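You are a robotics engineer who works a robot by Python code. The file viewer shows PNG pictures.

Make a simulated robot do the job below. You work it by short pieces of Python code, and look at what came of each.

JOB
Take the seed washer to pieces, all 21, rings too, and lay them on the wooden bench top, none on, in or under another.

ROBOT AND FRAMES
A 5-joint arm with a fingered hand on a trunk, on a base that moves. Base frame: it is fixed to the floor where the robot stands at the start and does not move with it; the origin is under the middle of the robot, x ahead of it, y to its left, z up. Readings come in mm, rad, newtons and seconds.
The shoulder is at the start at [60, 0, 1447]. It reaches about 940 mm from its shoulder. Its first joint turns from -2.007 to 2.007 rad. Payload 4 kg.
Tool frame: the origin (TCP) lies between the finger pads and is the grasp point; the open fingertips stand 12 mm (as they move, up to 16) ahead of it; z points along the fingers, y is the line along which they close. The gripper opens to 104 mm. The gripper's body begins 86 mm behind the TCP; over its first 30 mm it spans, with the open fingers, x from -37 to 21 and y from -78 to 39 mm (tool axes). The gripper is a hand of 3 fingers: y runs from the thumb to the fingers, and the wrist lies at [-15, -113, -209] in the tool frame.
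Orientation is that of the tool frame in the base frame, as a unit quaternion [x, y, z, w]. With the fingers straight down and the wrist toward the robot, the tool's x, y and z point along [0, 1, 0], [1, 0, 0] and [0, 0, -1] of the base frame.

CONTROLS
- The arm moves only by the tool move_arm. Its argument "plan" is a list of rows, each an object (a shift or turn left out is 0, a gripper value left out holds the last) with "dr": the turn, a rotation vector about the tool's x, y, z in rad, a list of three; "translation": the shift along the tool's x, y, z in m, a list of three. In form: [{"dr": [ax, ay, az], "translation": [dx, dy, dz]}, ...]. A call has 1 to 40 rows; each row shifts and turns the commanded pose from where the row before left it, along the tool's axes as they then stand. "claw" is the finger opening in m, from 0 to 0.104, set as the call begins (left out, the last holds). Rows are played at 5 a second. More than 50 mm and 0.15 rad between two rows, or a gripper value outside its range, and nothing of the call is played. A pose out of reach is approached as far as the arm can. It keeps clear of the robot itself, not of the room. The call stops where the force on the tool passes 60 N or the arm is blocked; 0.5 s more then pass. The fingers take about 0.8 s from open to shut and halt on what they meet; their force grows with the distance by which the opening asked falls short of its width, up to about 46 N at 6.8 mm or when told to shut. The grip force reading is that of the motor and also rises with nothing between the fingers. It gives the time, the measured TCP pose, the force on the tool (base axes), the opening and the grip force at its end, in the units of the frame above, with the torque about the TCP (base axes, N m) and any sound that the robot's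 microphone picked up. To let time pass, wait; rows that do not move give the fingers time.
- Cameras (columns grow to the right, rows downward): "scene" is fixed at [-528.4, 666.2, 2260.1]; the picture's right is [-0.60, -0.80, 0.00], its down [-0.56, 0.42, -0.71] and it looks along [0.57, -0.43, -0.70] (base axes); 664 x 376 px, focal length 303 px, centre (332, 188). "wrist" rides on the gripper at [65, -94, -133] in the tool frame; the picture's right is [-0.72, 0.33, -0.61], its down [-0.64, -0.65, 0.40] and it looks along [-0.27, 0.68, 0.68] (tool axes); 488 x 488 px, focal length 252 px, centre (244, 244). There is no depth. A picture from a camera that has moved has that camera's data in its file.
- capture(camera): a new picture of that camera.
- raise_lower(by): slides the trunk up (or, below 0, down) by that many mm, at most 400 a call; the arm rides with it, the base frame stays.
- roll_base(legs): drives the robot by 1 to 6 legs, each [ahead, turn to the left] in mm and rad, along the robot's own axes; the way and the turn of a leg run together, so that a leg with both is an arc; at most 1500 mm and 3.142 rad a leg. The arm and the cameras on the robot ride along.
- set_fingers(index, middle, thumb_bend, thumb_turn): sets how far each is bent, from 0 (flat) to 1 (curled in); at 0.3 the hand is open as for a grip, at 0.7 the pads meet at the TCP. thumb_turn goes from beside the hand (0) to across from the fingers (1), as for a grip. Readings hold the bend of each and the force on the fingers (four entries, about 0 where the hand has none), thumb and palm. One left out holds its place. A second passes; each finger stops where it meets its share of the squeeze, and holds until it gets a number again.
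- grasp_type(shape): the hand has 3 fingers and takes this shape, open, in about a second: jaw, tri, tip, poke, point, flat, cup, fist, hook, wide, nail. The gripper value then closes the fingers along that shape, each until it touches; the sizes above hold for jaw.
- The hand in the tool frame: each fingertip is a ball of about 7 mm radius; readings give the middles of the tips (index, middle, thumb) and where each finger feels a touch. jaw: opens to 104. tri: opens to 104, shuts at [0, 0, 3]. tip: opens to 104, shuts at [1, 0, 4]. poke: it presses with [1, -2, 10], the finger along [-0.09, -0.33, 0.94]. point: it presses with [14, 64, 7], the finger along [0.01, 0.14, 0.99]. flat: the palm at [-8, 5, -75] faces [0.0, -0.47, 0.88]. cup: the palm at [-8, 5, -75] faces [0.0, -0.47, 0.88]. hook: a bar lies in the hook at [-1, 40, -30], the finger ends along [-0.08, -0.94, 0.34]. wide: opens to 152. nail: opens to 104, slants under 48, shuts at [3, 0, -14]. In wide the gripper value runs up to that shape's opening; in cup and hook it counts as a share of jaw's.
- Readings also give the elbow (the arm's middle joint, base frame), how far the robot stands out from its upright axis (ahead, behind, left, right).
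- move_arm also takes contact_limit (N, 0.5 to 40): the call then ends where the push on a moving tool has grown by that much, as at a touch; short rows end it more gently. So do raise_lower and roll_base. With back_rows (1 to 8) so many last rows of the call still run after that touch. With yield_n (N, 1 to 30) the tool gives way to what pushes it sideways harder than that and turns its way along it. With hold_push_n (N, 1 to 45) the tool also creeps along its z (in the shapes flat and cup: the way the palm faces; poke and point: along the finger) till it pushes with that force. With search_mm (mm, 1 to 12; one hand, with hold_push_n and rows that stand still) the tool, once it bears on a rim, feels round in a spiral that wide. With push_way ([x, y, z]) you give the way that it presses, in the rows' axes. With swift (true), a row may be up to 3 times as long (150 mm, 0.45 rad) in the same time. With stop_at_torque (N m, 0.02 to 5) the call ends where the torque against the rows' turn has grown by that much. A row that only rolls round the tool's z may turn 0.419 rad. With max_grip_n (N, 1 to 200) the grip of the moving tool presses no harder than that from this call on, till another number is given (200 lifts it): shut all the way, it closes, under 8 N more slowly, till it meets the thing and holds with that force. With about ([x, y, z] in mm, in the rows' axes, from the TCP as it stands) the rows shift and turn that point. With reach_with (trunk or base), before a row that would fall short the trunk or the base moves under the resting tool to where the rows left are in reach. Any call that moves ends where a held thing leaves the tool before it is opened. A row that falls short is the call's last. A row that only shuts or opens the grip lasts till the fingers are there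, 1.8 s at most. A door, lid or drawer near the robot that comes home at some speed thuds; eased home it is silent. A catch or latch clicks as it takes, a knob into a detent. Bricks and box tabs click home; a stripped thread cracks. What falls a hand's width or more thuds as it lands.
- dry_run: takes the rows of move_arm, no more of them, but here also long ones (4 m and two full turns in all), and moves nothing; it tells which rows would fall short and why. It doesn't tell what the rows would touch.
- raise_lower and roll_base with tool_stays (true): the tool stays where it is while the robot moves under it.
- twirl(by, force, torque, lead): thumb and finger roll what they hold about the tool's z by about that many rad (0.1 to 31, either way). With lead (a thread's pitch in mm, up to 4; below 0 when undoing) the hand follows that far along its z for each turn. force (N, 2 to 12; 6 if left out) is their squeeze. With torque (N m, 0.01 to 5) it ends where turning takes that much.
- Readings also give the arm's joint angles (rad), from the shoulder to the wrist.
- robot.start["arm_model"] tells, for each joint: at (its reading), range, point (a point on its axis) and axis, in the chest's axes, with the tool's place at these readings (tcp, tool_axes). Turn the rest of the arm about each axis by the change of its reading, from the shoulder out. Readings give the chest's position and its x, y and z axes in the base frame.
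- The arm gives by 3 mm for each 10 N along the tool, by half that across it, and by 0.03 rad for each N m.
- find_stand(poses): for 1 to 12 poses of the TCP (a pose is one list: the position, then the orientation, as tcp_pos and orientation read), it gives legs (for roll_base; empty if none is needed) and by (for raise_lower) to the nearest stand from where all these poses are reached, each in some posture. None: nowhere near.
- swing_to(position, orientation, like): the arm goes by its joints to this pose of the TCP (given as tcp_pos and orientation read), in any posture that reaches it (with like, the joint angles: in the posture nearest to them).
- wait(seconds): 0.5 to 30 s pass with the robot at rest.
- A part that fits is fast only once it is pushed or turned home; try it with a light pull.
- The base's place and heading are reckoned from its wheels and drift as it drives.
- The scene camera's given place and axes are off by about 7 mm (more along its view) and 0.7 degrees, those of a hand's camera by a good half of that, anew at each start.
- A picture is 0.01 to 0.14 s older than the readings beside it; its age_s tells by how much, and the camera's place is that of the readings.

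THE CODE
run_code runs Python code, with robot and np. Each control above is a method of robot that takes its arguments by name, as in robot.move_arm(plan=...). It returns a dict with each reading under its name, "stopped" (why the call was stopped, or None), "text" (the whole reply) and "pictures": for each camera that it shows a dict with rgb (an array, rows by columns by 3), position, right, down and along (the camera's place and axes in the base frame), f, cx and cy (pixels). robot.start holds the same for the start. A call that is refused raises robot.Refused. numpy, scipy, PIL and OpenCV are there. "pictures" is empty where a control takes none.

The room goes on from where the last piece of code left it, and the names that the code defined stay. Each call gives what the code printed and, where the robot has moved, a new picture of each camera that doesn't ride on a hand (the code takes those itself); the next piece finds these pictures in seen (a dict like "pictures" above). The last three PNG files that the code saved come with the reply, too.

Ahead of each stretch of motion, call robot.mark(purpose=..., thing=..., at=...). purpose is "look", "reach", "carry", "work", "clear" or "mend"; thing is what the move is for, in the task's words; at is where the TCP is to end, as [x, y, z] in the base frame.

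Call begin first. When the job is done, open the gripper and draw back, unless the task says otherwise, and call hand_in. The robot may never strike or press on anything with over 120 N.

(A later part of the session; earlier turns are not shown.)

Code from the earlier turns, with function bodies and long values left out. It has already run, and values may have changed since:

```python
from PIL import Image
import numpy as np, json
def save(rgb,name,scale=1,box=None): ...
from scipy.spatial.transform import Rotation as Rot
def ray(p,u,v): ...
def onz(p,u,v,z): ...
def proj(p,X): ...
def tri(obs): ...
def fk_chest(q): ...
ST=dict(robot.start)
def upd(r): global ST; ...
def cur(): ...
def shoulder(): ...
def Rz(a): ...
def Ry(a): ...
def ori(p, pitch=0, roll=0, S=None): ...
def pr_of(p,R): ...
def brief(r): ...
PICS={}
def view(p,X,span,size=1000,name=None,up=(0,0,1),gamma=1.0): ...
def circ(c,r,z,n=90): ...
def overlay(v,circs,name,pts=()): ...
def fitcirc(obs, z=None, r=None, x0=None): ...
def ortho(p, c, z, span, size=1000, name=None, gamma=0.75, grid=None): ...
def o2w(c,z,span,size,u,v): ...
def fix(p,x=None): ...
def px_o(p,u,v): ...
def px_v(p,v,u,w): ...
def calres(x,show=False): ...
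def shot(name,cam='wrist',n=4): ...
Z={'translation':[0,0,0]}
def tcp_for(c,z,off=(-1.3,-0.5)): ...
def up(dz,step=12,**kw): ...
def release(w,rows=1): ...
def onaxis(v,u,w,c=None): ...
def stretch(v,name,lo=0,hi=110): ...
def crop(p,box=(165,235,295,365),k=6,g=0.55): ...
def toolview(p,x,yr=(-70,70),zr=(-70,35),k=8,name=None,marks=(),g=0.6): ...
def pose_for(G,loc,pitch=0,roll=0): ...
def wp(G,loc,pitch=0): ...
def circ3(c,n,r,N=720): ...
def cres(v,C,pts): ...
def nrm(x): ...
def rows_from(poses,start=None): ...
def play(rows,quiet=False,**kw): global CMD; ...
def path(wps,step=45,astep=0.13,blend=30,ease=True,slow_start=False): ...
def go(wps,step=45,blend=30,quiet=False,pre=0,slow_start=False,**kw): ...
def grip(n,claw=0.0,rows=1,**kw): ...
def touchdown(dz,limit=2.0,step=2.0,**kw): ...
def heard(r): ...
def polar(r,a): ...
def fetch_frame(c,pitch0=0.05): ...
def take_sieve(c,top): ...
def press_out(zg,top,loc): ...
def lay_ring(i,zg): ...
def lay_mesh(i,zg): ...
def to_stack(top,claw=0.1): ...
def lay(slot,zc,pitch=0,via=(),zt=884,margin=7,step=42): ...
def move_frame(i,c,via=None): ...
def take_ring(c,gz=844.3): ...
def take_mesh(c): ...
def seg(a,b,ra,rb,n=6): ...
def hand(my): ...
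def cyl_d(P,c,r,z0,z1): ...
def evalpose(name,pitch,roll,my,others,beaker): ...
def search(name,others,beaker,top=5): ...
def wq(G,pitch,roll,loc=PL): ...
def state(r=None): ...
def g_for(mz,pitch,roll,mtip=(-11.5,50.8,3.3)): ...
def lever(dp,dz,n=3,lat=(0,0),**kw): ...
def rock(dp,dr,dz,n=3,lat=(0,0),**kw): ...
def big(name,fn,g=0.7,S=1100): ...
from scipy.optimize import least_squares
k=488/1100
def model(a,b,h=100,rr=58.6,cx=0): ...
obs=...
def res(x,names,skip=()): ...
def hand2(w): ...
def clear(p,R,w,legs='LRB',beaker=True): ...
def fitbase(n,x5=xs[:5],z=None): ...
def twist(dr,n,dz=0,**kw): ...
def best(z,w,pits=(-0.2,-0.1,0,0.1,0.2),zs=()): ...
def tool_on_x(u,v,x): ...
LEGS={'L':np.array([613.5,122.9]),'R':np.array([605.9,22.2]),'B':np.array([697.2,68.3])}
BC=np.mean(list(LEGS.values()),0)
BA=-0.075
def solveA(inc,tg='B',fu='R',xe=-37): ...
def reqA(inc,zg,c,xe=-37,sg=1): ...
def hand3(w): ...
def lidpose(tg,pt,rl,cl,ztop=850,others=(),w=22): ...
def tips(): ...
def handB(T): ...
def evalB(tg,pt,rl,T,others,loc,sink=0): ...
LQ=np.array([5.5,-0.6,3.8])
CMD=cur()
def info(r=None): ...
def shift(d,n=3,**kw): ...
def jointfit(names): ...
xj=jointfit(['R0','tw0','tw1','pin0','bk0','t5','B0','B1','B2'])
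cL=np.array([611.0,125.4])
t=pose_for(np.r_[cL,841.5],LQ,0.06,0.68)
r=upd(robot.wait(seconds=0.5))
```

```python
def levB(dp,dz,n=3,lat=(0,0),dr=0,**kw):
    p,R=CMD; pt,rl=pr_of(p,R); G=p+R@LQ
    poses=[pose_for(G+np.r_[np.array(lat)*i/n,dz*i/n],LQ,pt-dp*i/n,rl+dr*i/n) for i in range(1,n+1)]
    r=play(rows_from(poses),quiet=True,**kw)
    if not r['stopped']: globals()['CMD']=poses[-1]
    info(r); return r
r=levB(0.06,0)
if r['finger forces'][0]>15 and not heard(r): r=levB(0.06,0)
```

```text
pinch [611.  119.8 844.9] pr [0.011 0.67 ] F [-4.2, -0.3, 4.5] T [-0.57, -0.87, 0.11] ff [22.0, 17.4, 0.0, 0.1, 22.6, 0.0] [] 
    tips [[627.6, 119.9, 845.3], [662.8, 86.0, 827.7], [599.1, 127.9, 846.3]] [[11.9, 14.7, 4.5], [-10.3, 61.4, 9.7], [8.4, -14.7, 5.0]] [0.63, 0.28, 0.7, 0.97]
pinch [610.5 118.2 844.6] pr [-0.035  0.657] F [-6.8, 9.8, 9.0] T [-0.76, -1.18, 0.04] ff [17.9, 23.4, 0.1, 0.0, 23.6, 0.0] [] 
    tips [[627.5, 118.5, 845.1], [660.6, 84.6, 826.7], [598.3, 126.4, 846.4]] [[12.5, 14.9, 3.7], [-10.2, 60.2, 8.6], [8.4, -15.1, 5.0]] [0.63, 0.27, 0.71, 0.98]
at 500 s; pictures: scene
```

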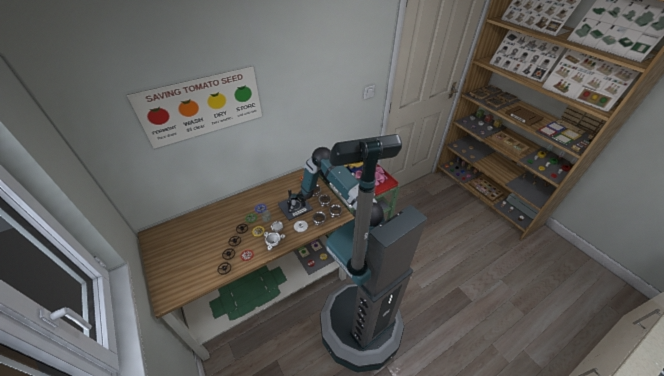

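```python
r=levB(0.02,0,lat=(1,6))
if r['finger forces'][0]>15 and not heard(r): r=levB(0.04,0,lat=(0,2))
```

```text
pinch [612.9 117.5 846.4] pr [-0.049  0.64 ] F [-9.1, 7.1, 9.2] T [-0.99, -1.39, -0.13] ff [17.0, 27.6, 0.1, 0.0, 23.7, 0.0] [] 
    tips [[628.9, 117.5, 847.6], [663.1, 84.9, 827.7], [599.6, 126.2, 848.2]] [[11.9, 14.0, 2.6], [-9.9, 59.9, 9.3], [8.5, -16.2, 5.3]] [0.64, 0.28, 0.7, 0.98]
pinch [614.1 118.6 848.1] pr [-0.077  0.641] F [-9.5, 9.8, 12.0] T [-1.13, -1.63, -0.08] ff [16.2, 32.1, 0.0, 0.0, 24.8, 0.1] [] 
    tips [[629.5, 119.4, 849.6], [664.7, 84.5, 827.8], [600.1, 125.7, 850.2]] [[12.6, 13.1, 2.3], [-10.9, 61.4, 9.2], [6.9, -16.3, 4.8]] [0.65, 0.28, 0.69, 0.98]
at 502 s; pictures: scene
```

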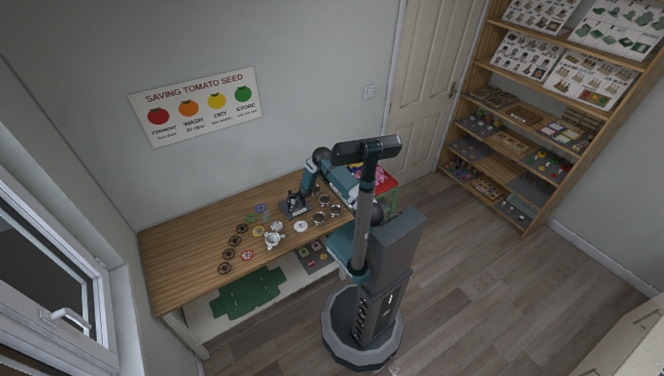

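```python
p=shot('B4',n=6); big('B4','a.png')
ims=[view(PICS[n],(612,124,865),130,650,gamma=0.55)['rgb'] for n in ('B3','B4')]
Image.fromarray(np.hstack(ims)).save('b.png')
```

```text
at 502 s; pictures: a.png, b.png
```

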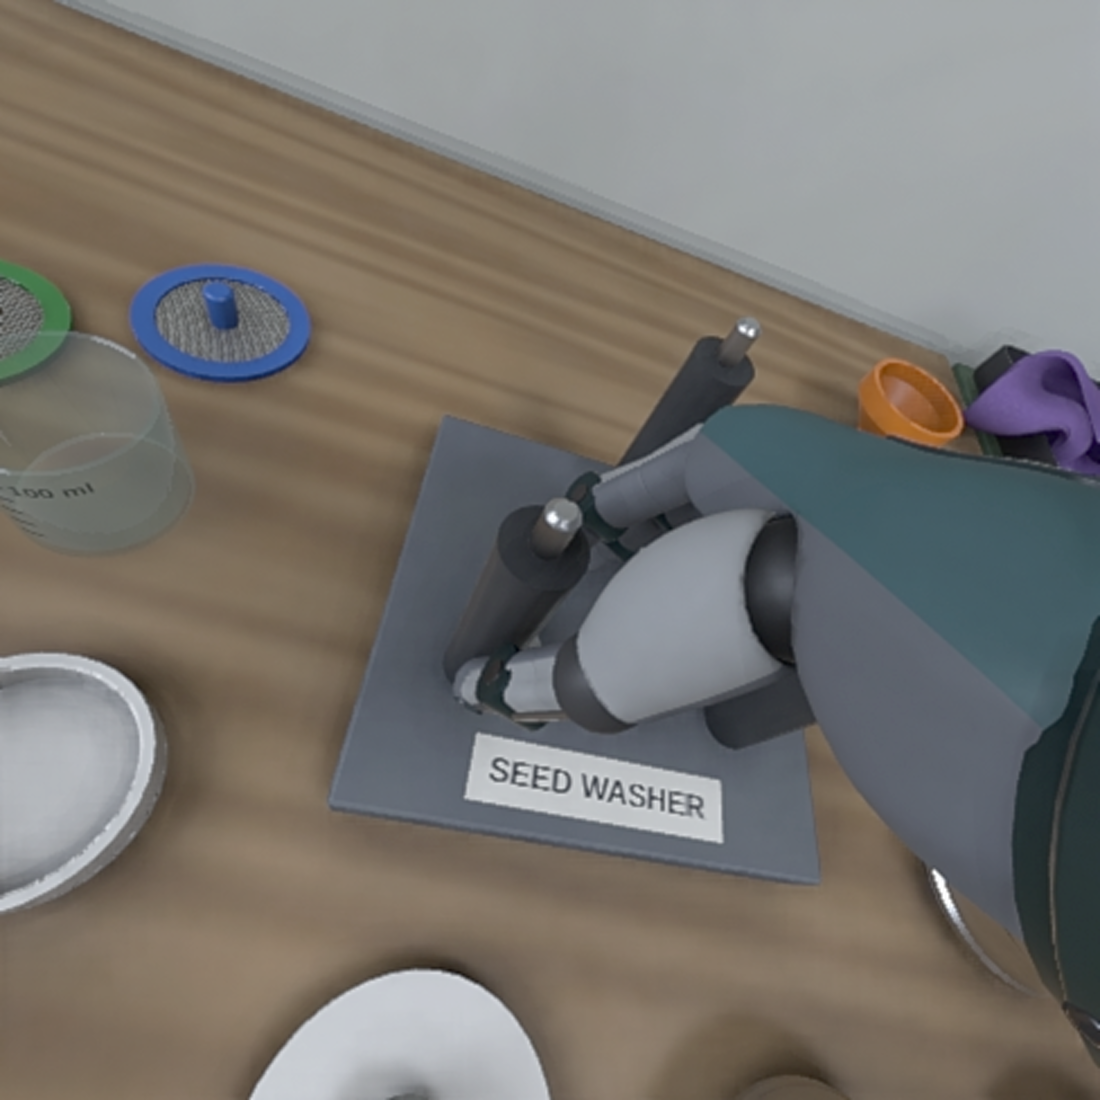

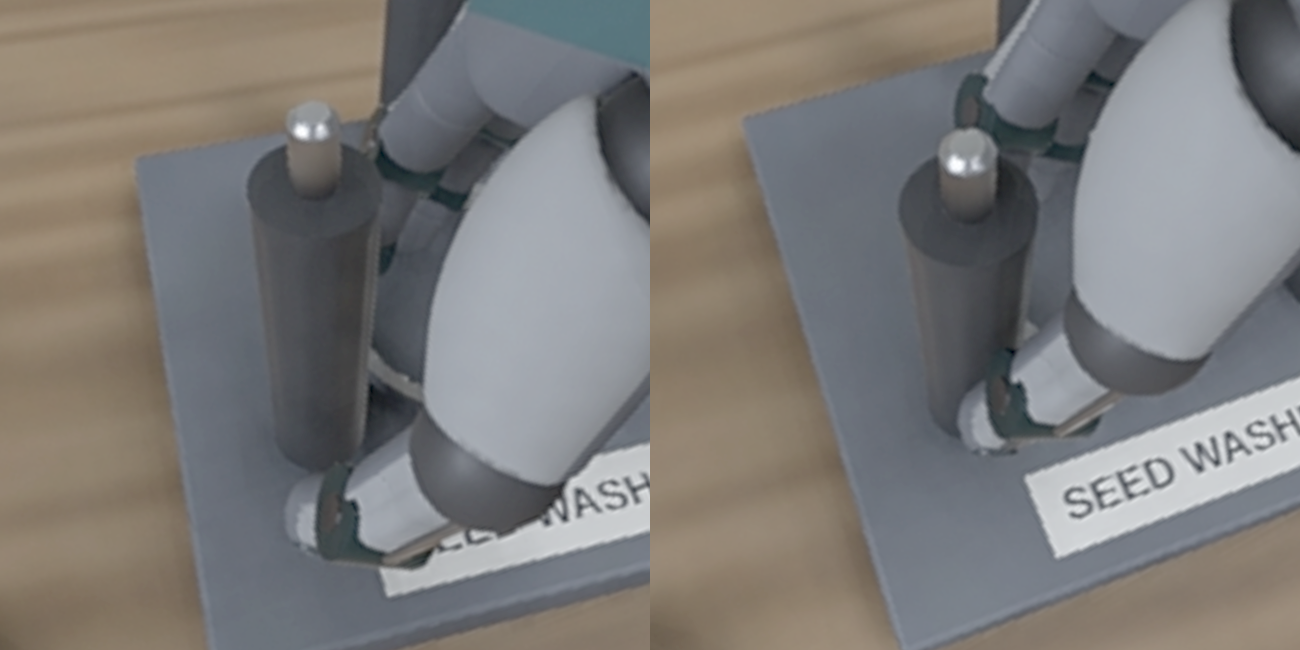

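```python
obs['B4']=dict(FL=(330,804),FR=(819,881),BL=(444,416),pL=(563,514),pB=(749,326))
def fit6(n,skip=()):
    M=model(*xj[:5])
    def f(x,sk=skip):
        t=x[:3]; R=Rot.from_rotvec(x[3:6]).as_matrix(); out=[]
        for kx,uv in obs[n].items():
            if kx not in sk: out+=list(proj(PICS[n],t+R@np.array(M[kx]))/k-np.array(uv))
        return out
    s=least_squares(f,[640,70,821,0,0,-.1]); print(n,s.x,np.round(f(s.x,()),1)); t=s.x[:3]; R=Rot.from_rotvec(s.x[3:6]).as_matrix()
    print({q:(t+R@np.array(M[q])).round(1).tolist() for q in M}); return s.x
fit6('B3'); fit6('B4'); fit6('B4',('pL',))
```

```text
B3 [635.166  74.721 821.02   -0.005   0.001  -0.085] [-0.6 -0.1  0.3 -0.9 -0.3  0.7 -0.3  0.1  1.1  0.4]
{'FL': [564.7, 162.8, 820.7], 'FR': [550.9, -0.3, 821.5], 'BL': [719.5, 149.7, 820.6], 'BR': [705.6, -13.4, 821.4], 'pL': [610.7, 126.7, 918.9], 'pR': [602.4, 28.6, 919.4], 'pB': [691.5, 70.4, 919.1]}
B4 [636.224  74.043 822.962   0.      0.006  -0.077] [ 0.1  0.1 -0.2  0.4  0.4 -0.3  0.3  0.1 -0.6 -0.3]
{'FL': [565.1, 161.6, 823.4], 'FR': [552.5, -1.6, 823.5], 'BL': [719.9, 149.7, 822.5], 'BR': [707.4, -13.5, 822.5], 'pL': [611.9, 125.3, 921.2], 'pR': [604.3, 27.1, 921.2], 'pB': [693.1, 69.7, 920.7]}
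B4 [636.216  74.109 822.934   0.01    0.017  -0.076] [ 0.1 -0.  -0.   0.1 -0.1 -0.   5.9 -4.6 -0.  -0. ]
{'FL': [565.0, 161.6, 825.0], 'FR': [552.6, -1.6, 823.5], 'BL': [719.8, 149.9, 822.3], 'BR': [707.5, -13.3, 820.9], 'pL': [612.8, 124.4, 921.9], 'pR': [605.3, 26.2, 921.0], 'pB': [694.1, 68.9, 920.0]}
at 502 s; pictures: none, as the robot has not moved
```

```python
r=levB(0.0,0,n=2,lat=(-3,4))
r=upd(robot.set_fingers(index=0.9,thumb_bend=0.9)); info(r)
if r['finger forces'][0]>12 and not heard(r): r=levB(0.04,0,lat=(-1,2))
```

```text
pinch [612.3 120.7 847.6] pr [-0.084  0.649] F [-5.1, -1.2, 11.0] T [-0.94, -1.37, -0.15] ff [20.6, 27.5, 0.1, 0.1, 20.3, 0.0] [] 
    tips [[628.1, 121.0, 848.8], [663.0, 85.9, 827.3], [599.6, 126.5, 848.0]] [[12.3, 13.7, 2.3], [-11.2, 61.8, 8.5], [5.6, -14.4, 5.9]] [0.64, 0.27, 0.7, 0.99]
pinch [608.9 123.3 847.9] pr [-0.089  0.645] F [-8.32, -4.97, 14.24] T [-0.7, -1.56, 0.22] ff [11.1, 30.0, 0.1, 0.1, 22.5, 0.2] [] 
    tips [[623.2, 114.5, 844.7], [667.2, 87.1, 827.7], [613.6, 120.7, 853.8]] [[2.3, 16.2, 3.0], [-9.9, 69.2, 7.2], [6.9, 3.6, -2.8]] [0.64, 0.23, 0.78, 1.0]
at 504 s; pictures: scene
```

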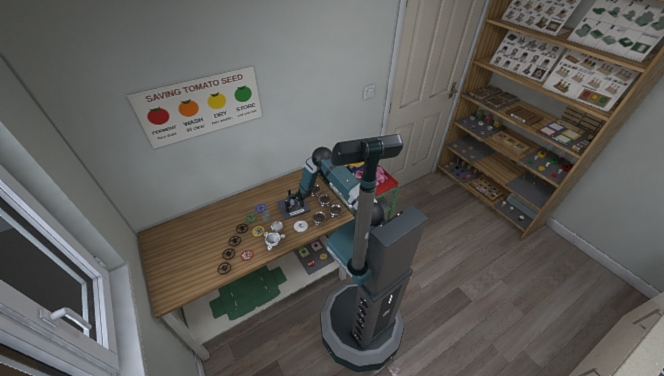

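```python
r=upd(robot.wait(seconds=0.5)); info(r); print(r['touch'])
p=shot('B5',n=6); big('B5','a.png')
```

```text
pinch [607.4 127.7 848.6] pr [-0.095  0.651] F [-10.3, -7.78, 12.94] T [-0.69, -1.24, 0.0] ff [0.0, 17.6, 0.0, 0.1, 30.8, 0.0] [] 
    tips [[616.8, 119.8, 847.4], [666.7, 88.7, 827.6], [623.5, 124.0, 859.7]] [[1.9, 11.0, 1.6], [-12.1, 71.3, 6.4], [12.1, 13.5, -8.6]] [0.7, 0.22, 0.77, 0.98]
[None, [-16.1, 77.5, 11.9], [11.9, 14.4, -2.3]]
at 504 s; pictures: scene, a.png
```

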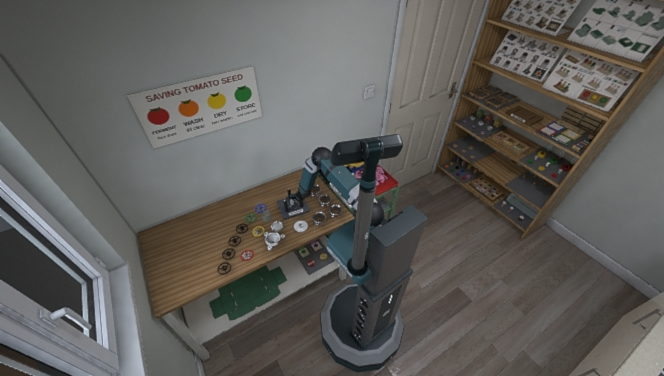

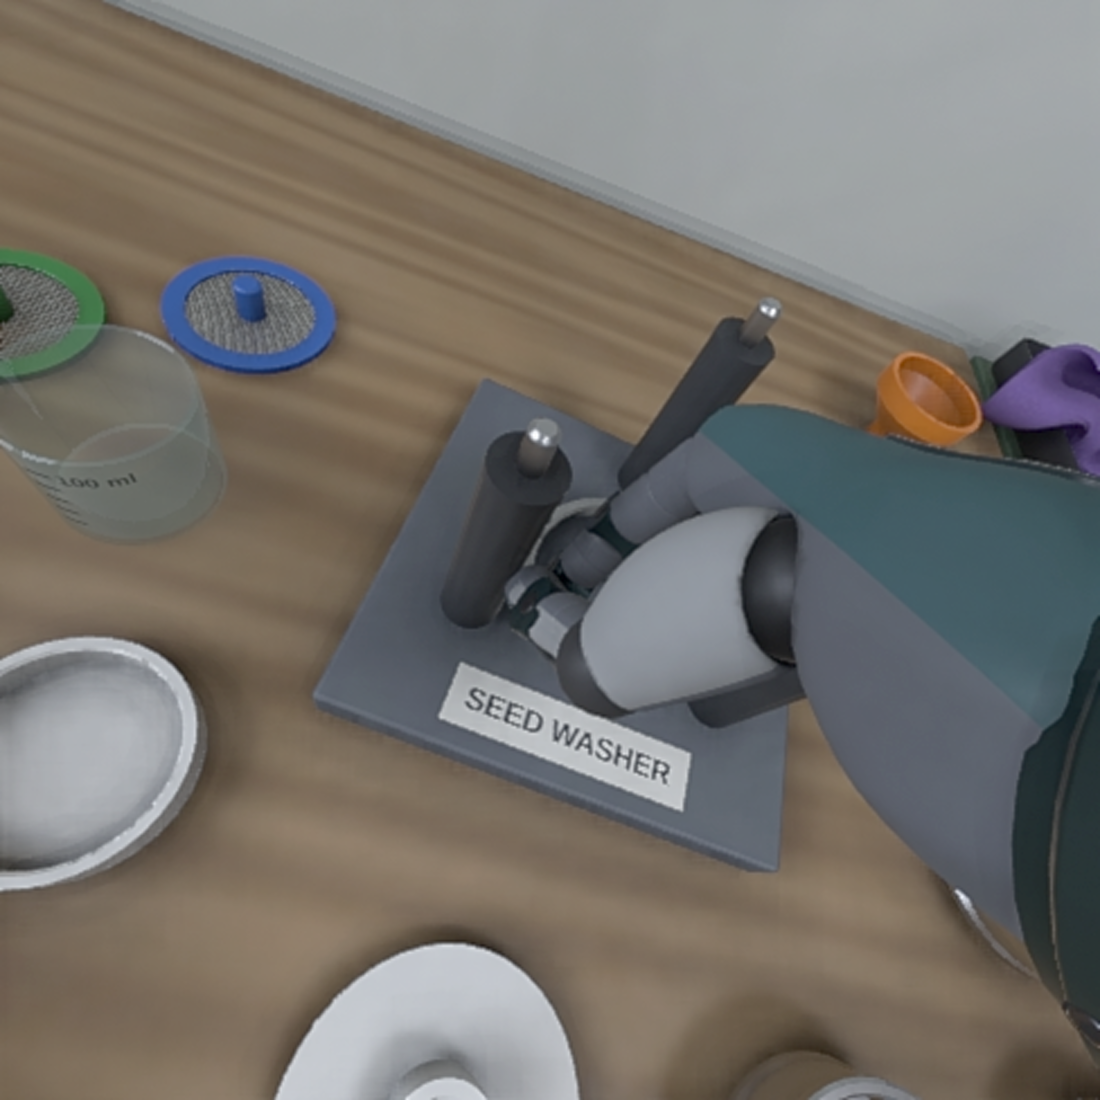

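```python
robot.mark(purpose='mend',thing='left leg, let go',at=[610,115,945])
r=upd(robot.set_fingers(index=0.55,middle=0.3,thumb_bend=0.55,thumb_turn=1.0)); info(r)
G=CMD[0]+CMD[1]@LQ
r=go([wq((612,122,865),-0.06,0.65,LQ),wq((614,118,945),0,0.6,LQ)],step=25,blend=10,slow_start=True,quiet=True); info(r)
p=shot('B6',n=6); big('B6','a.png')
```

```text
pinch [603.3 131.8 846.1] pr [-0.126  0.682] F [-8.46, -7.41, 8.49] T [-0.09, -0.14, -0.22] ff [22.4, 0.0, 0.0, 0.0, 0.0, 0.0] [] 
    tips [[630.3, 123.0, 840.1], [668.6, 89.4, 831.3], [586.5, 136.2, 854.2]] [[7.1, 28.3, 4.0], [-8.7, 77.0, -3.2], [4.9, -19.2, -0.9]] [0.54, 0.2, 0.56, 0.98]
pinch [615.  118.5 944. ] pr [-0.013  0.606] F [-0.4, 0.4, -0.5] T [-0.01, 0.04, 0.01] ff [0.0, 0.0, 0.0, 0.0, 0.0, 0.1] [] 
    tips [[639.9, 110.7, 941.7], [683.0, 78.2, 938.4], [587.9, 122.1, 945.3]] [[6.4, 25.6, 3.9], [-8.7, 77.0, -3.2], [-0.1, -27.4, 3.2]] [0.55, 0.2, 0.49, 1.0]
at 508 s; pictures: scene, a.png
```

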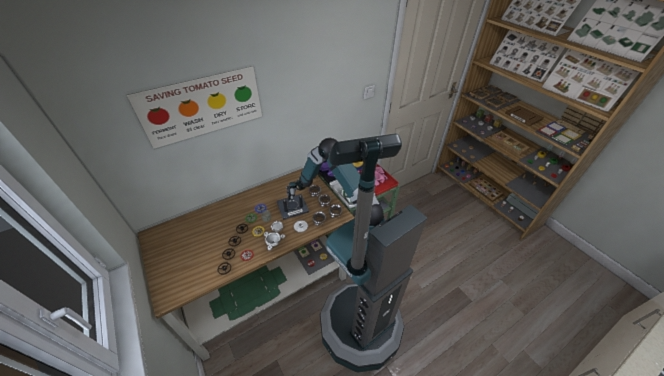

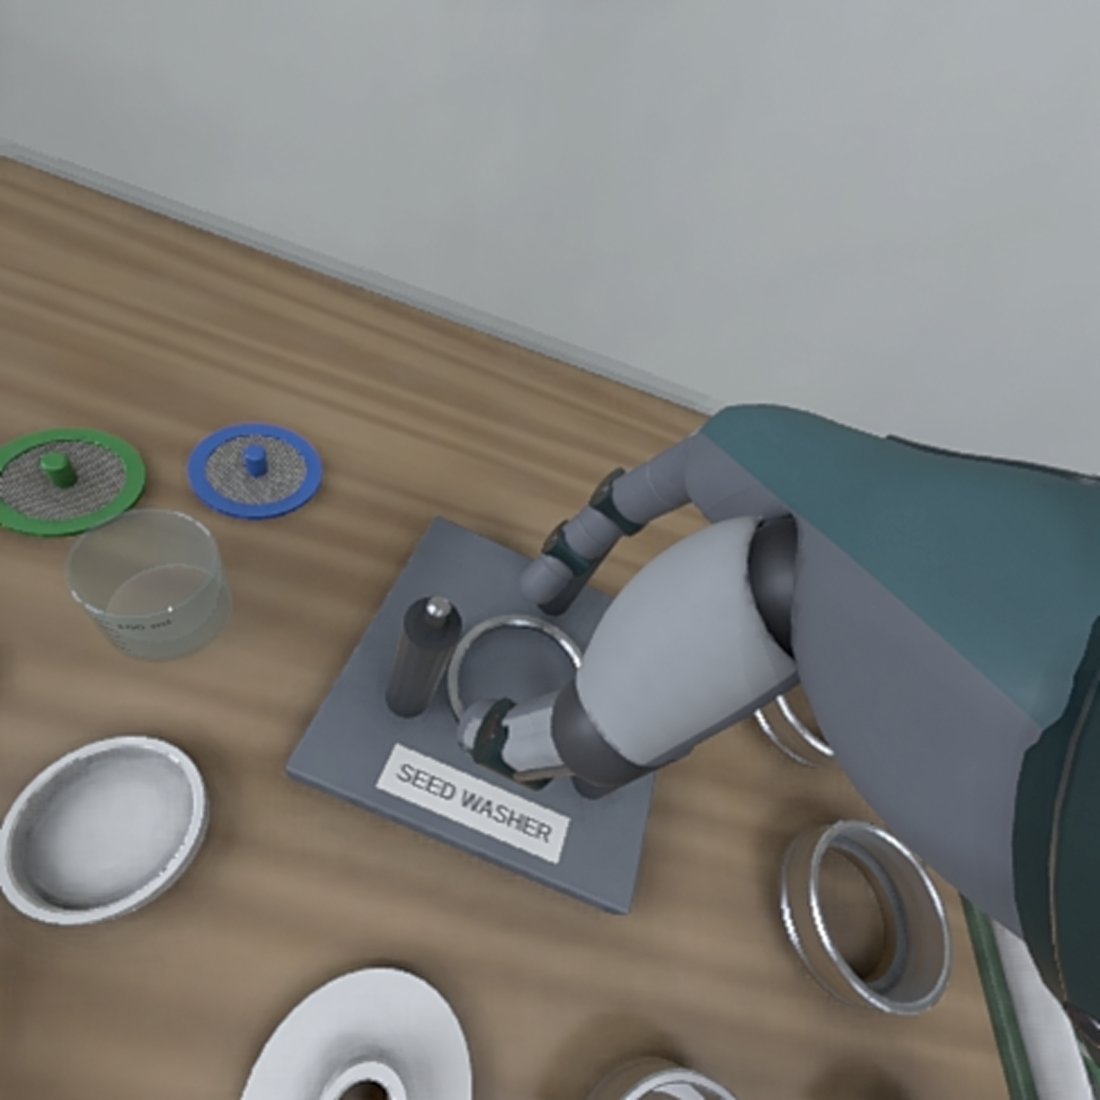

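```python
obs['B6']=dict(FL=(287,768),FR=(629,910),BL=(438,517),pL=(439,606))
xb=fitbase('B6',xj[:5])
def setbase(xb):
    global LEGS,BC,BA
    M=model(*xj[:5]); R=Rz(xb[3]); LEGS={n:(xb[:3]+R@np.array(M['p'+n]))[:2] for n in 'LRB'}; BC=np.mean(list(LEGS.values()),0); BA=xb[3]; print(LEGS,BC,BA)
setbase(xb)
LG=np.array([-2.5,-0.5,3.0]); T3=np.array([[6,13,3.5],[-11,14,4],[0,-14.5,2.5]])
for pt,rl in ((0.25,0.55),(0.2,0.6),(0.15,0.65),(0.1,0.65),(0,0.7),(-0.1,0.75),(-0.2,0.8),(-0.25,0.85),(-0.2,0.95),(0.3,0.8),(0.25,0.85),(0.1,0.9),(-0.05,1.0),(-0.15,1.1)):
    e=evalB('R',pt,rl,T3,'LB',LG); print(e)
```

```text
[648.058  85.103 824.465  -0.261] [ 0.8  0.3 -0.8  0.5 -0.6 -1.4  0.3  0.2]
FL [594.129 184.187 824.465]
FR [551.933  26.062 824.465]
BL [744.183 144.145 824.465]
BR [701.987 -13.981 824.465]
pL [632.886 140.123 922.544]
pR [607.49   44.958 922.544]
pB [702.606  70.547 922.544]
{'L': array([632.886, 140.123]), 'R': array([607.49 ,  44.958]), 'B': array([702.606,  70.547])} [647.661  85.209] -0.2607781275385905
{'pt': 0.25, 'rl': 0.55, 'zg': np.float64(830.1), 'm': [618.0, 32.0], 'tau': 24, 'inc': 9, 'L': 76, 'B': 55, 'own': -1, 'fl': 1, 'dC': 61}
{'pt': 0.2, 'rl': 0.6, 'zg': np.float64(831.1), 'm': [618.0, 32.0], 'tau': 25, 'inc': 5, 'L': 76, 'B': 55, 'own': -1, 'fl': 3, 'dC': 61}
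{'pt': 0.15, 'rl': 0.65, 'zg': np.float64(832.1), 'm': [617.0, 32.0], 'tau': 26, 'inc': 2, 'L': 76, 'B': 56, 'own': -2, 'fl': 5, 'dC': 62}
{'pt': 0.1, 'rl': 0.65, 'zg': np.float64(832.6), 'm': [617.0, 32.0], 'tau': 24, 'inc': -1, 'L': 76, 'B': 55, 'own': -2, 'fl': 6, 'dC': 62}
{'pt': 0, 'rl': 0.7, 'zg': np.float64(833.8), 'm': [616.0, 32.0], 'tau': 23, 'inc': -6, 'L': 75, 'B': 55, 'own': -2, 'fl': 4, 'dC': 62}
{'pt': -0.1, 'rl': 0.75, 'zg': np.float64(835.0), 'm': [615.0, 31.0], 'tau': 21, 'inc': -12, 'L': 75, 'B': 56, 'own': -3, 'fl': 2, 'dC': 63}
{'pt': -0.2, 'rl': 0.8, 'zg': np.float64(835.9), 'm': [613.0, 31.0], 'tau': 18, 'inc': -18, 'L': 74, 'B': 57, 'own': -3, 'fl': 1, 'dC': 64}
{'pt': -0.25, 'rl': 0.85, 'zg': np.float64(836.5), 'm': [612.0, 31.0], 'tau': 17, 'inc': -21, 'L': 73, 'B': 58, 'own': -5, 'fl': 0, 'dC': 65}
{'pt': -0.2, 'rl': 0.95, 'zg': np.float64(836.8), 'm': [611.0, 31.0], 'tau': 21, 'inc': -20, 'L': 73, 'B': 61, 'own': -4, 'fl': 0, 'dC': 65}
{'pt': 0.3, 'rl': 0.8, 'zg': np.float64(832.3), 'm': [616.0, 31.0], 'tau': 36, 'inc': 6, 'L': 75, 'B': 61, 'own': -2, 'fl': 4, 'dC': 62}
{'pt': 0.25, 'rl': 0.85, 'zg': np.float64(833.3), 'm': [616.0, 31.0], 'tau': 36, 'inc': 2, 'L': 74, 'B': 61, 'own': -2, 'fl': 5, 'dC': 63}
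{'pt': 0.1, 'rl': 0.9, 'zg': np.float64(834.9), 'm': [614.0, 31.0], 'tau': 32, 'inc': -6, 'L': 74, 'B': 61, 'own': -3, 'fl': 3, 'dC': 64}
{'pt': -0.05, 'rl': 1.0, 'zg': np.float64(836.6), 'm': [612.0, 31.0], 'tau': 28, 'inc': -15, 'L': 73, 'B': 63, 'own': -4, 'fl': 1, 'dC': 65}
{'pt': -0.15, 'rl': 1.1, 'zg': np.float64(837.6), 'm': [610.0, 31.0], 'tau': 25, 'inc': -21, 'L': 72, 'B': 65, 'own': -4, 'fl': -1, 'dC': 66}
at 508 s; pictures: none, as the robot has not moved
```

```python
robot.mark(purpose='reach',thing='right leg, at its foot',at=[609,45,835])
CMD=cur(); cR=LEGS['R']+[1.5,-0.7]
r=go([wq(np.r_[cR,945],0.15,0.65,LG),wq(np.r_[cR,870],0.22,0.65,LG)],step=30,blend=18,claw=0.04,quiet=True); LQ=LG; info(r); print(r['shape'])
p=shot('V0',n=6); big('V0','a.png')
```

```text
pinch [608.8  45.  870. ] pr [0.219 0.653] F [-0.1, 0.6, -0.3] T [-0.01, 0.02, 0.02] ff [0.0, 0.0, 0.0, 0.0, 0.1, 0.0] [] 
    tips [[634.0, 34.3, 873.5], [588.7, 23.6, 910.8], [585.5, 59.7, 869.0]] [[0.0, 27.0, 3.2], [-8.4, -4.4, -46.8], [0.0, -27.9, 2.5]] [0.54, 0.93, 0.55, 1.0]
tip
at 509 s; pictures: scene, a.png
```

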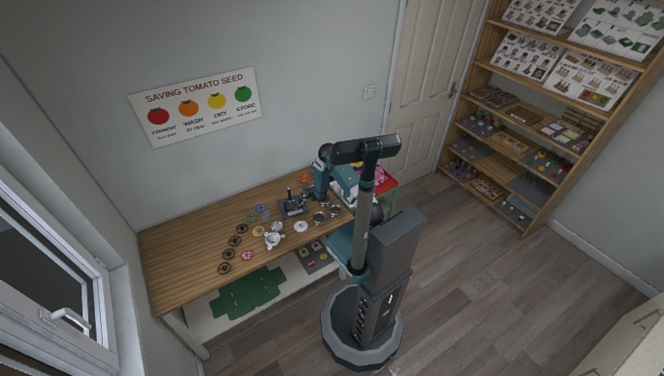

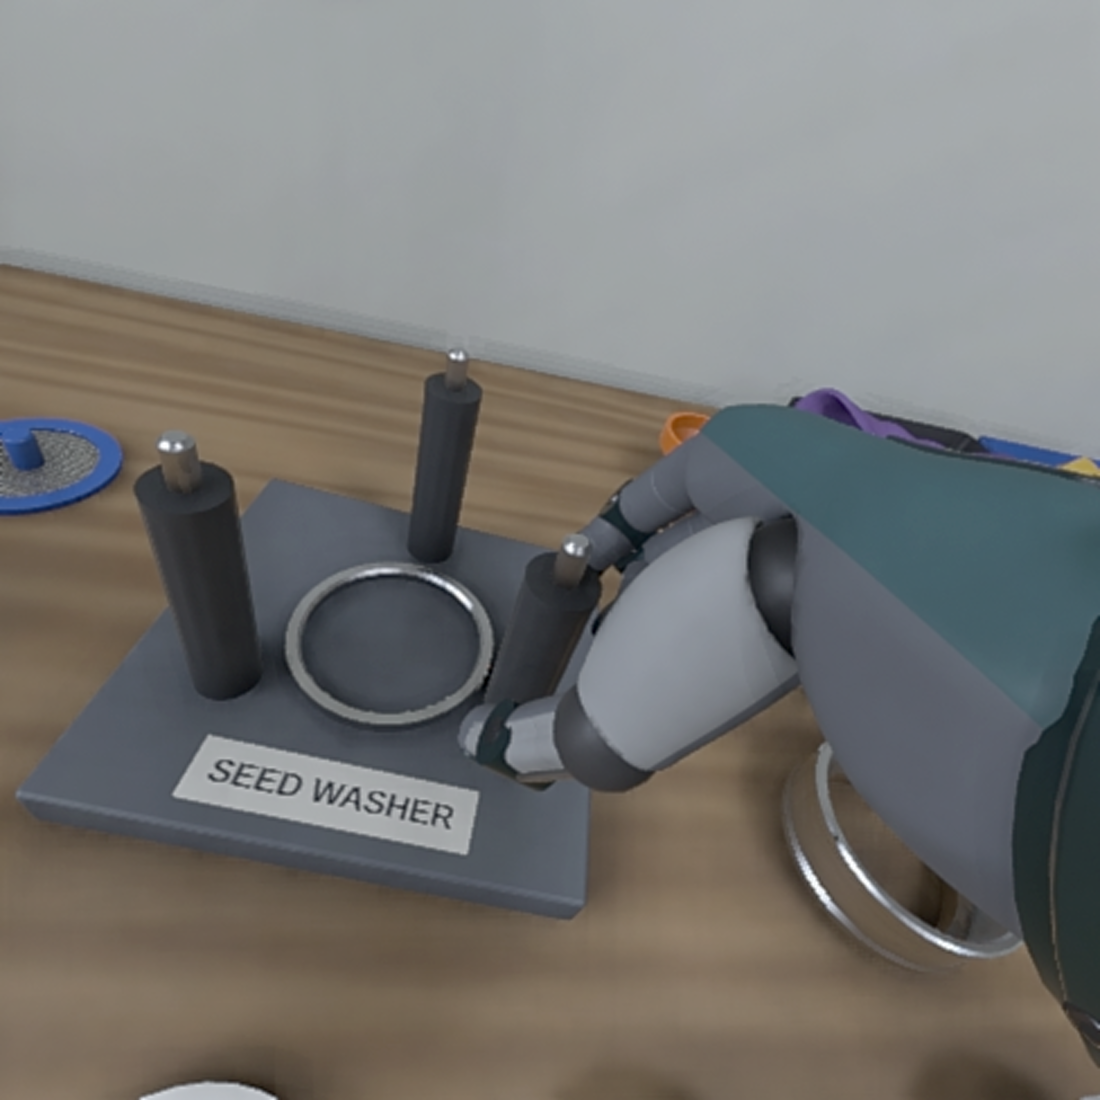

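```python
obs['V0']=dict(FL=(18,795),FR=(584,904),BL=(273,479),pL=(177,441),pR=(576,544),pB=(458,354))
xb=fitbase('V0',xj[:5]); setbase(xb); cR=LEGS['R']
print('feet',onz(PICS['V0'],226*k,675*k,821.5),onz(PICS['V0'],431*k,548*k,821.5))
r=play(rows_from([pose_for(np.r_[cR,868],np.array([5,-0.5,3]),0.22,0.65),pose_for(np.r_[cR,866],np.array([11,-0.5,3]),0.22,0.65)]),quiet=True)
r=upd(robot.grasp_type(shape='jaw')); info(r)
r=upd(robot.wait(seconds=0.5)); info(r)
```

```text
[646.767  85.113 821.211  -0.263] [ 1.   0.2 -2.  -0.8  0.1  0.4 -1.7  0.2  2.3  0.4  0.4 -0.4]
FL [593.038 184.306 821.211]
FR [550.522  26.266 821.211]
BL [743.011 143.961 821.211]
BR [700.496 -14.079 821.211]
pL [631.706 140.164 919.29 ]
pR [606.118  45.05  919.29 ]
pB [701.286  70.447 919.29 ]
{'L': array([631.706, 140.164]), 'R': array([606.118,  45.05 ]), 'B': array([701.286,  70.447])} [646.37  85.22] -0.26279509252906075
feet [632.161 140.959 821.5  ] [702.278  69.545 821.5  ]
pinch [601.2  34.5 859.6] pr [0.222 0.648] F [0.2, 0.1, -0.3] T [0.0, 0.0, 0.01] ff [0.1, 0.1, 0.1, 0.0, 0.1, 0.0] [] 
    tips [[655.4, 13.4, 869.3], [644.0, 2.3, 859.9], [550.9, 63.8, 856.7]] [[6.2, 57.9, 2.9], [-11.4, 52.3, 3.7], [0.0, -58.7, 1.2]] [0.32, 0.35, 0.36, 0.98]
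pinch [601.2  34.5 859.6] pr [0.219 0.651] F [0.14, 0.28, -0.2] T [-0.01, -0.02, -0.02] ff [0.0, 0.0, 0.0, 0.1, 0.0, 0.0] [] 
    tips [[656.7, 12.3, 869.7], [649.7, 0.3, 860.5], [549.1, 64.8, 857.9]] [[6.2, 59.5, 2.4], [-10.3, 58.4, 4.0], [0.4, -60.6, 0.1]] [0.31, 0.3, 0.34, 0.97]
at 512 s; pictures: scene
```

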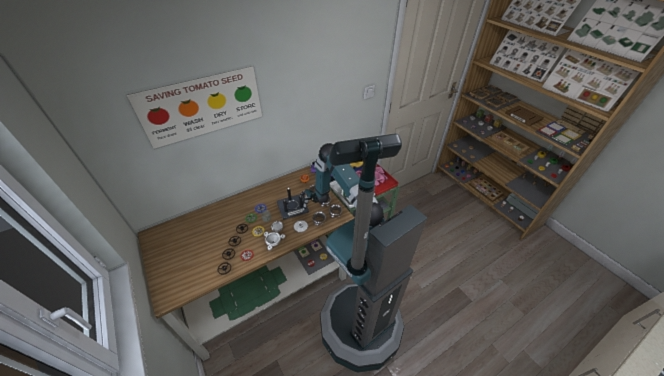

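```python
cR=np.array([606.6,44.9])
r=play(rows_from([pose_for(np.r_[cR+[-2.5,-5],858],LG,0.22,0.65),pose_for(np.r_[cR,853],LG,0.22,0.65),pose_for(np.r_[cR,846],LG,0.22,0.65),pose_for(np.r_[cR,840],LG,0.22,0.65),pose_for(np.r_[cR,837],LG,0.22,0.65)]),claw=0.027,max_grip_n=6,quiet=True); info(r)
r=touchdown(9,limit=2.5,step=1.5,quiet=True); info(r)
r=grip(8); info(r)
def circ3t():
    p,R=cur(); T=np.array([p+R@np.array(t) for t in ST['fingertips']])[:,:2]
    A=2*(T[1:]-T[0]); b=(T[1:]**2).sum(1)-(T[0]**2).sum(); c=np.linalg.solve(A,b); z=(p+R@LG)[2]
    return c,np.linalg.norm(T[0]-c),R.T@(np.r_[c,z]-p)
print(circ3t())
```

```text
pinch [607.1  45.  835.8] pr [0.22  0.656] F [0.3, -0.6, 0.2] T [0.0, -0.02, -0.06] ff [0.0, 0.0, 0.1, 0.1, 0.0, 0.1] [] 
    tips [[628.3, 42.9, 840.8], [622.7, 27.4, 832.9], [588.3, 57.2, 835.1]] [[6.2, 19.6, 4.0], [-11.9, 21.2, 3.5], [-0.1, -22.8, 2.7]] [0.6, 0.59, 0.58, 1.0]
{'time_s': 517.0, 'stopped': "stopped in row 5: the force on the tool changed by as much as was asked; the commanded pose now lies on the row's line, as far along as the tool got", 'tcp_pos': [607.2, 45.5, 836.1], 'contact_force': [-0.2, -0.1, 1.3], 'ft_torque': [-0.04, 0.01, 0.01], 'gripper_width': 26.1, 'grip_force': 0.1, 'finger forces': [0.0, 1.0, 0.1, 0.0, 0.0, 0.0]}
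   err [-0.081 -0.078  4.69 ] tips [[6.2, 19.6, 4.0], [-11.9, 21.2, 3.5], [0.2, -21.5, 2.9]] touch [None, [-15.3, 19.6, 11.5], None] 
pinch [606.7  44.8 832.3] pr [0.22  0.653] F [-0.2, -0.1, 1.3] T [-0.04, 0.01, 0.01] ff [0.0, 1.0, 0.1, 0.0, 0.0, 0.0] [] stopped in row 5: the force on the tool changed by as much as was asked; the commanded pose now lies on the row's line, as far along as the tool got
    tips [[627.9, 42.8, 837.3], [622.4, 27.3, 829.5], [589.2, 56.8, 831.6]] [[6.2, 19.6, 4.0], [-11.9, 21.2, 3.5], [0.2, -21.5, 2.9]] [0.6, 0.6, 0.61, 1.0]
{'time_s': 518.3, 'stopped': None, 'tcp_pos': [608.8, 45.3, 836.4], 'contact_force': [2.6, 1.3, 1.1], 'ft_torque': [-0.09, -0.1, 0.0], 'gripper_width': 16.5, 'grip_force': 7.7, 'finger forces': [5.8, 5.8, 0.0, 0.1, 7.2, 0.0]}
   tips [[6.5, 15.0, 4.5], [-10.1, 16.2, 4.3], [0.3, -14.2, 2.9]] touch [[3.3, 10.9, 3.2], [-12.5, 12.8, 8.8], [0.5, -8.8, 2.4]]
pinch [608.3  44.6 832.6] pr [0.222 0.648] F [1.47, 0.23, 1.58] T [-0.09, -0.1, 0.0] ff [5.8, 5.8, 0.0, 0.1, 7.2, 0.0] [] 
    tips [[625.7, 45.2, 836.9], [620.5, 31.2, 829.5], [597.3, 53.2, 832.6]] [[6.5, 15.0, 4.5], [-10.1, 16.2, 4.3], [0.3, -14.2, 2.9]] [0.64, 0.63, 0.64, 1.0]
(array([609.817,  43.2  ]), np.float64(16.06109026688932), array([-3.082,  1.501,  2.914]))
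at 518 s; pictures: scene
```

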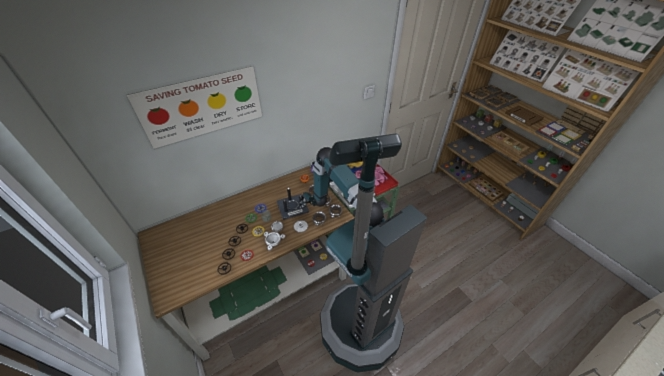

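```python
robot.mark(purpose='work',thing='right leg, pulled out of the base',at=[610,45,840])
r=shift((2.6,-1.3,-2.0),2); print(circ3t())
r=play([Z,Z],claw=0.0,max_grip_n=25,quiet=True); info(r); print(circ3t())
r=play([Z,Z],claw=0.0,max_grip_n=200,quiet=True); r=upd(robot.wait(seconds=0.5)); info(r); print(circ3t(),r['touch'])
```

```text
pinch [608.4  43.  831.4] pr [0.224 0.646] F [-2.2, 2.9, 5.4] T [-0.06, -0.08, 0.05] ff [3.7, 7.1, 0.1, 0.0, 8.8, 0.0] [] 
    tips [[624.5, 43.7, 836.4], [619.4, 29.0, 829.3], [597.0, 51.8, 830.7]] [[6.4, 13.8, 3.5], [-10.6, 15.5, 2.9], [0.0, -14.7, 3.5]] [0.65, 0.65, 0.64, 1.0]
(array([608.705,  40.913]), np.float64(16.00592317646538), array([-4.091,  0.744,  2.307]))
pinch [608.2  43.2 830.9] pr [0.224 0.646] F [-1.72, 3.96, 4.97] T [-0.05, -0.04, 0.04] ff [12.3, 10.8, 0.0, 0.0, 23.9, 0.0] [] 
    tips [[623.7, 44.8, 836.9], [618.2, 30.3, 828.7], [597.3, 52.3, 830.8]] [[7.3, 13.0, 2.8], [-10.2, 14.1, 3.1], [0.7, -14.3, 3.2]] [0.66, 0.66, 0.65, 1.0]
(array([608.686,  42.162]), np.float64(15.225670807259785), array([-3.179,  0.416,  2.747]))
pinch [608.5  43.  831. ] pr [0.222 0.647] F [-2.49, 5.68, 4.43] T [-0.11, -0.06, 0.02] ff [25.8, 20.1, 0.1, 0.0, 43.7, 0.0] [] 
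    tips [[622.8, 45.1, 836.1], [617.5, 30.8, 828.5], [598.6, 52.0, 831.4]] [[6.9, 11.6, 3.4], [-10.1, 12.9, 3.3], [1.2, -13.3, 3.0]] [0.67, 0.66, 0.65, 1.0]
(array([608.876,  42.086]), np.float64(14.23312827990451), array([-3.115,  0.269,  2.764])) [[5.7, 8.5, 2.1], [-11.3, 10.5, 5.7], [0.9, -8.7, 1.8]]
at 521 s; pictures: scene
```

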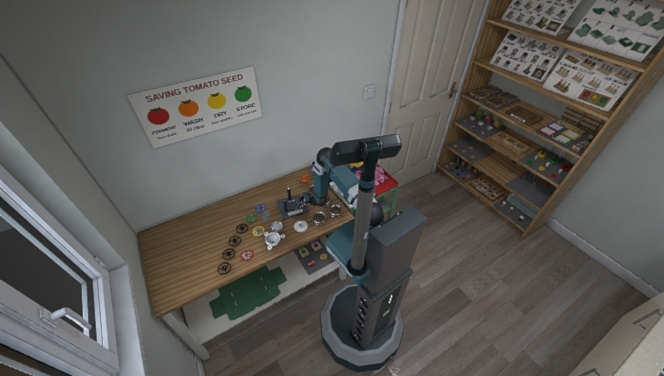

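```python
MT=np.array([-10.1,12.9,3.3])
def rockV(dp,dr,n=3,fz=6,kh=0.3,kz=0.2):
    F=np.array(ST.get('mean force',ST['contact_force'])); d=np.r_[F[:2]*kh,(F[2]-fz)*kz]
    p,R=CMD; pt,rl=pr_of(p,R); G=p+R@LG; zm=(p+R@MT)[2]; poses=[]
    for i in range(1,n+1):
        f=i/n; q,Q=pose_for(G+np.r_[d[:2]*f,0],LG,pt+dp*f,rl+dr*f); q=q+[0,0,zm+d[2]*f-(q+Q@MT)[2]]; poses.append((q,Q))
    r=play(rows_from(poses),quiet=True)
    if not r['stopped']: globals()['CMD']=poses[-1]
    info(r); print('    leg in tool',circ3t()[2].round(1),'inc',np.degrees(np.arcsin(cur()[1][2,1])).round(1),r['touch']); return r
for i in range(3):
    r=rockV(-0.07,0.02)
    if heard(r) or r['stopped'] or min(r['finger forces'][0],r['finger forces'][1])<8: break
```

```text
pinch [608.7  44.6 830.6] pr [0.161 0.662] F [-0.5, 5.1, 4.1] T [-0.18, -0.21, -0.03] ff [24.9, 22.2, 0.1, 0.1, 45.0, 0.0] [] 
    tips [[623.3, 46.5, 834.9], [617.8, 32.0, 827.9], [597.5, 53.4, 830.5]] [[6.9, 11.6, 3.4], [-10.0, 13.4, 2.9], [-0.1, -14.5, 3.7]] [0.67, 0.66, 0.65, 1.0]
    leg in tool [-3.2 -0.   2.7] inc 2.3 [[5.3, 8.9, 2.4], [-11.2, 9.7, 5.6], [0.2, -9.7, 1.1]]
pinch [608.8  45.1 831.3] pr [0.09  0.674] F [1.6, 5.8, 2.2] T [-0.31, -0.34, 0.05] ff [25.2, 26.1, 0.0, 0.0, 47.0, 0.1] [] 
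    tips [[623.3, 47.5, 834.9], [617.8, 31.7, 828.5], [597.8, 53.6, 832.7]] [[7.4, 11.0, 3.3], [-10.3, 13.9, 2.1], [-0.1, -14.3, 3.0]] [0.68, 0.66, 0.65, 1.0]
    leg in tool [-3.6  0.3  2.5] inc -1.6 [[4.5, 7.7, 1.8], [-11.9, 10.1, 6.3], [0.0, -11.1, 1.8]]
pinch [608.9  45.3 831.4] pr [0.028 0.698] F [-0.7, 2.7, 3.5] T [-0.35, -0.43, 0.03] ff [24.9, 28.3, 0.1, 0.0, 48.8, 0.1] [] 
    tips [[622.5, 47.0, 833.4], [617.5, 31.7, 827.8], [597.2, 52.9, 833.5]] [[6.3, 10.2, 3.6], [-10.3, 13.9, 2.1], [-1.4, -14.6, 2.5]] [0.7, 0.66, 0.65, 1.0]
    leg in tool [-4.4 -0.   2.1] inc -5.0 [[5.2, 6.9, 2.2], [-10.7, 11.2, 6.7], [-1.4, -10.9, 1.5]]
at 524 s; pictures: scene
```

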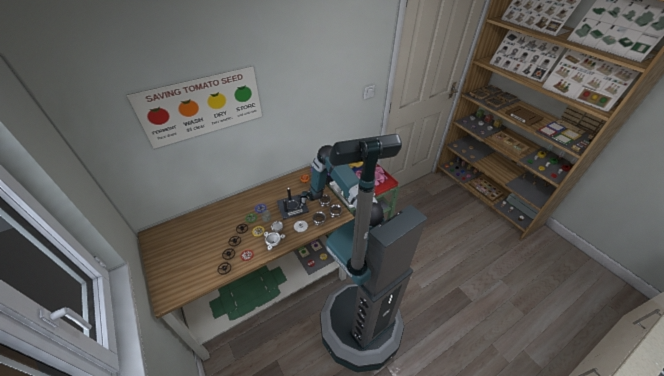

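```python
r=play([Z,Z],claw=0.0,max_grip_n=10,quiet=True); info(r)
for i in range(4):
    F=np.array(ST.get('mean force',ST['contact_force']))
    if F[2]>34: break
    r=shift((F[0]*0.25,F[1]*0.25,-4),2); print('    leg in tool',circ3t()[2].round(1),circ3t()[1].round(1),r['touch'])
```

```text
pinch [609.6  45.6 832.2] pr [0.026 0.696] F [0.97, 2.13, 3.14] T [-0.2, -0.16, 0.07] ff [9.0, 26.1, 0.1, 0.0, 17.3, 0.0] [] 
    tips [[625.0, 45.5, 834.9], [618.5, 31.6, 828.7], [597.9, 53.2, 834.4]] [[6.0, 12.6, 2.5], [-10.5, 14.4, 1.9], [-1.4, -14.6, 2.5]] [0.67, 0.66, 0.65, 1.0]
pinch [610.1  45.4 831.2] pr [0.021 0.702] F [0.7, -1.2, 13.8] T [-0.16, -0.03, 0.04] ff [5.0, 19.6, 0.0, 0.0, 11.3, 0.0] [] 
    tips [[624.3, 45.5, 832.3], [618.9, 31.3, 827.6], [603.0, 57.7, 835.6]] [[5.0, 11.6, 3.8], [-10.5, 14.4, 1.9], [5.3, -13.2, 2.9]] [0.67, 0.66, 0.65, 0.99]
    leg in tool [-4.7 -0.5  2. ] 15.6 [[3.0, 7.4, 2.7], [-13.5, 10.9, 7.2], [2.0, -9.0, 1.6]]
pinch [611.2  44.8 830.5] pr [0.022 0.701] F [1.0, 0.2, 20.3] T [-0.15, -0.01, 0.03] ff [3.3, 18.6, 0.1, 0.1, 12.2, 0.1] [] 
    tips [[625.1, 45.4, 831.0], [618.8, 30.8, 828.0], [603.4, 58.1, 835.3]] [[5.0, 11.1, 4.5], [-10.6, 13.3, 0.8], [5.9, -14.3, 2.9]] [0.69, 0.68, 0.65, 0.99]
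    leg in tool [-4.4 -1.4  2.3] 15.8 [[2.3, 5.3, 0.4], [-13.6, 9.4, 5.7], [2.0, -11.2, 1.7]]
pinch [614.4  44.5 829.1] pr [0.03  0.696] F [2.6, 1.2, 24.8] T [-0.31, -0.08, 0.08] ff [2.3, 23.2, 0.0, 0.1, 12.6, 0.0] [] 
    tips [[627.2, 45.2, 833.0], [620.8, 30.7, 827.6], [605.7, 57.4, 832.8]] [[5.8, 9.9, 1.4], [-10.7, 12.0, -0.2], [4.9, -14.7, 3.5]] [0.7, 0.7, 0.65, 0.99]
    leg in tool [-4.7 -2.1  2.2] 15.4 [[4.4, 4.9, 0.3], [-13.7, 7.6, 6.0], [2.1, -11.0, 1.3]]
pinch [612.7  44.4 828.4] pr [0.036 0.696] F [4.0, 3.7, 30.9] T [-0.35, -0.07, 0.11] ff [1.8, 27.8, 0.0, 0.0, 13.3, 0.0] [] 
    tips [[623.4, 45.6, 832.1], [617.7, 30.7, 826.9], [604.5, 58.0, 832.5]] [[5.1, 7.9, 1.6], [-11.3, 10.7, -0.3], [5.8, -14.6, 3.4]] [0.71, 0.7, 0.65, 0.99]
    leg in tool [-5.8 -3.7  1.8] 15.5 [[2.7, 3.6, -0.3], [-14.3, 7.4, 5.4], [2.9, -12.0, 0.1]]
at 528 s; pictures: scene
```

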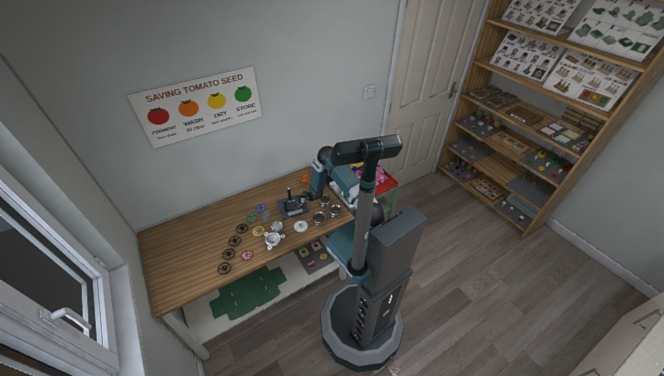

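```python
r=upd(robot.set_fingers(thumb_bend=0.58,thumb_turn=1.0)); info(r)
r=shift((-3.5,-2.2,-2),2)
p,R=cur(); print('leg in tool',R.T@(np.r_[cR0:=np.array([609.0,42.5]),(p+R@LG)[2]]-p))
p=shot('V1'); big('V1','a.png')
```

```text
pinch [614.4  43.7 825. ] pr [0.036 0.697] F [7.11, 0.75, 24.4] T [-0.2, -0.09, 0.01] ff [4.0, 26.9, 0.1, 0.0, 2.9, 0.0] [] 
    tips [[625.1, 44.9, 828.7], [619.5, 29.9, 827.7], [592.8, 62.7, 830.0]] [[5.1, 7.9, 1.6], [-9.6, 10.6, -4.1], [3.8, -29.0, 2.9]] [0.71, 0.71, 0.55, 0.99]
{'time_s': 530.6, 'stopped': 'stopped in row 2: the held thing left the tool; the commanded pose is now the measured one', 'tcp_pos': [616.0, 42.5, 829.4], 'contact_force': [0.6, -2.1, 2.6], 'ft_torque': [-0.01, 0.04, 0.0], 'gripper_width': 18.9, 'grip_force': 2.1, 'finger forces': [0.3, 2.7, 0.0, 0.0, 1.3, 0.0]}
   err [ 7.982 -4.886 12.709] tips [[5.4, 9.4, 2.1], [-10.7, 9.8, -3.0], [3.7, -24.9, 2.5]] touch [[1.4, 3.5, 1.0], [-12.1, 7.3, 2.0], [-2.5, -27.6, 11.6]] 
pinch [614.8  42.  825.7] pr [0.044 0.696] F [0.6, -2.1, 2.6] T [-0.01, 0.04, 0.0] ff [0.3, 2.7, 0.0, 0.0, 1.3, 0.0] [] stopped in row 2: the held thing left the tool; the commanded pose is now the measured one
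    tips [[627.0, 42.8, 829.0], [618.9, 28.2, 827.0], [596.6, 58.7, 830.5]] [[5.4, 9.4, 2.1], [-10.7, 9.8, -3.0], [3.7, -24.9, 2.5]] [0.7, 0.71, 0.56, 0.99]
leg in tool [-4.891 -5.772  2.356]
at 531 s; pictures: scene, a.png
```

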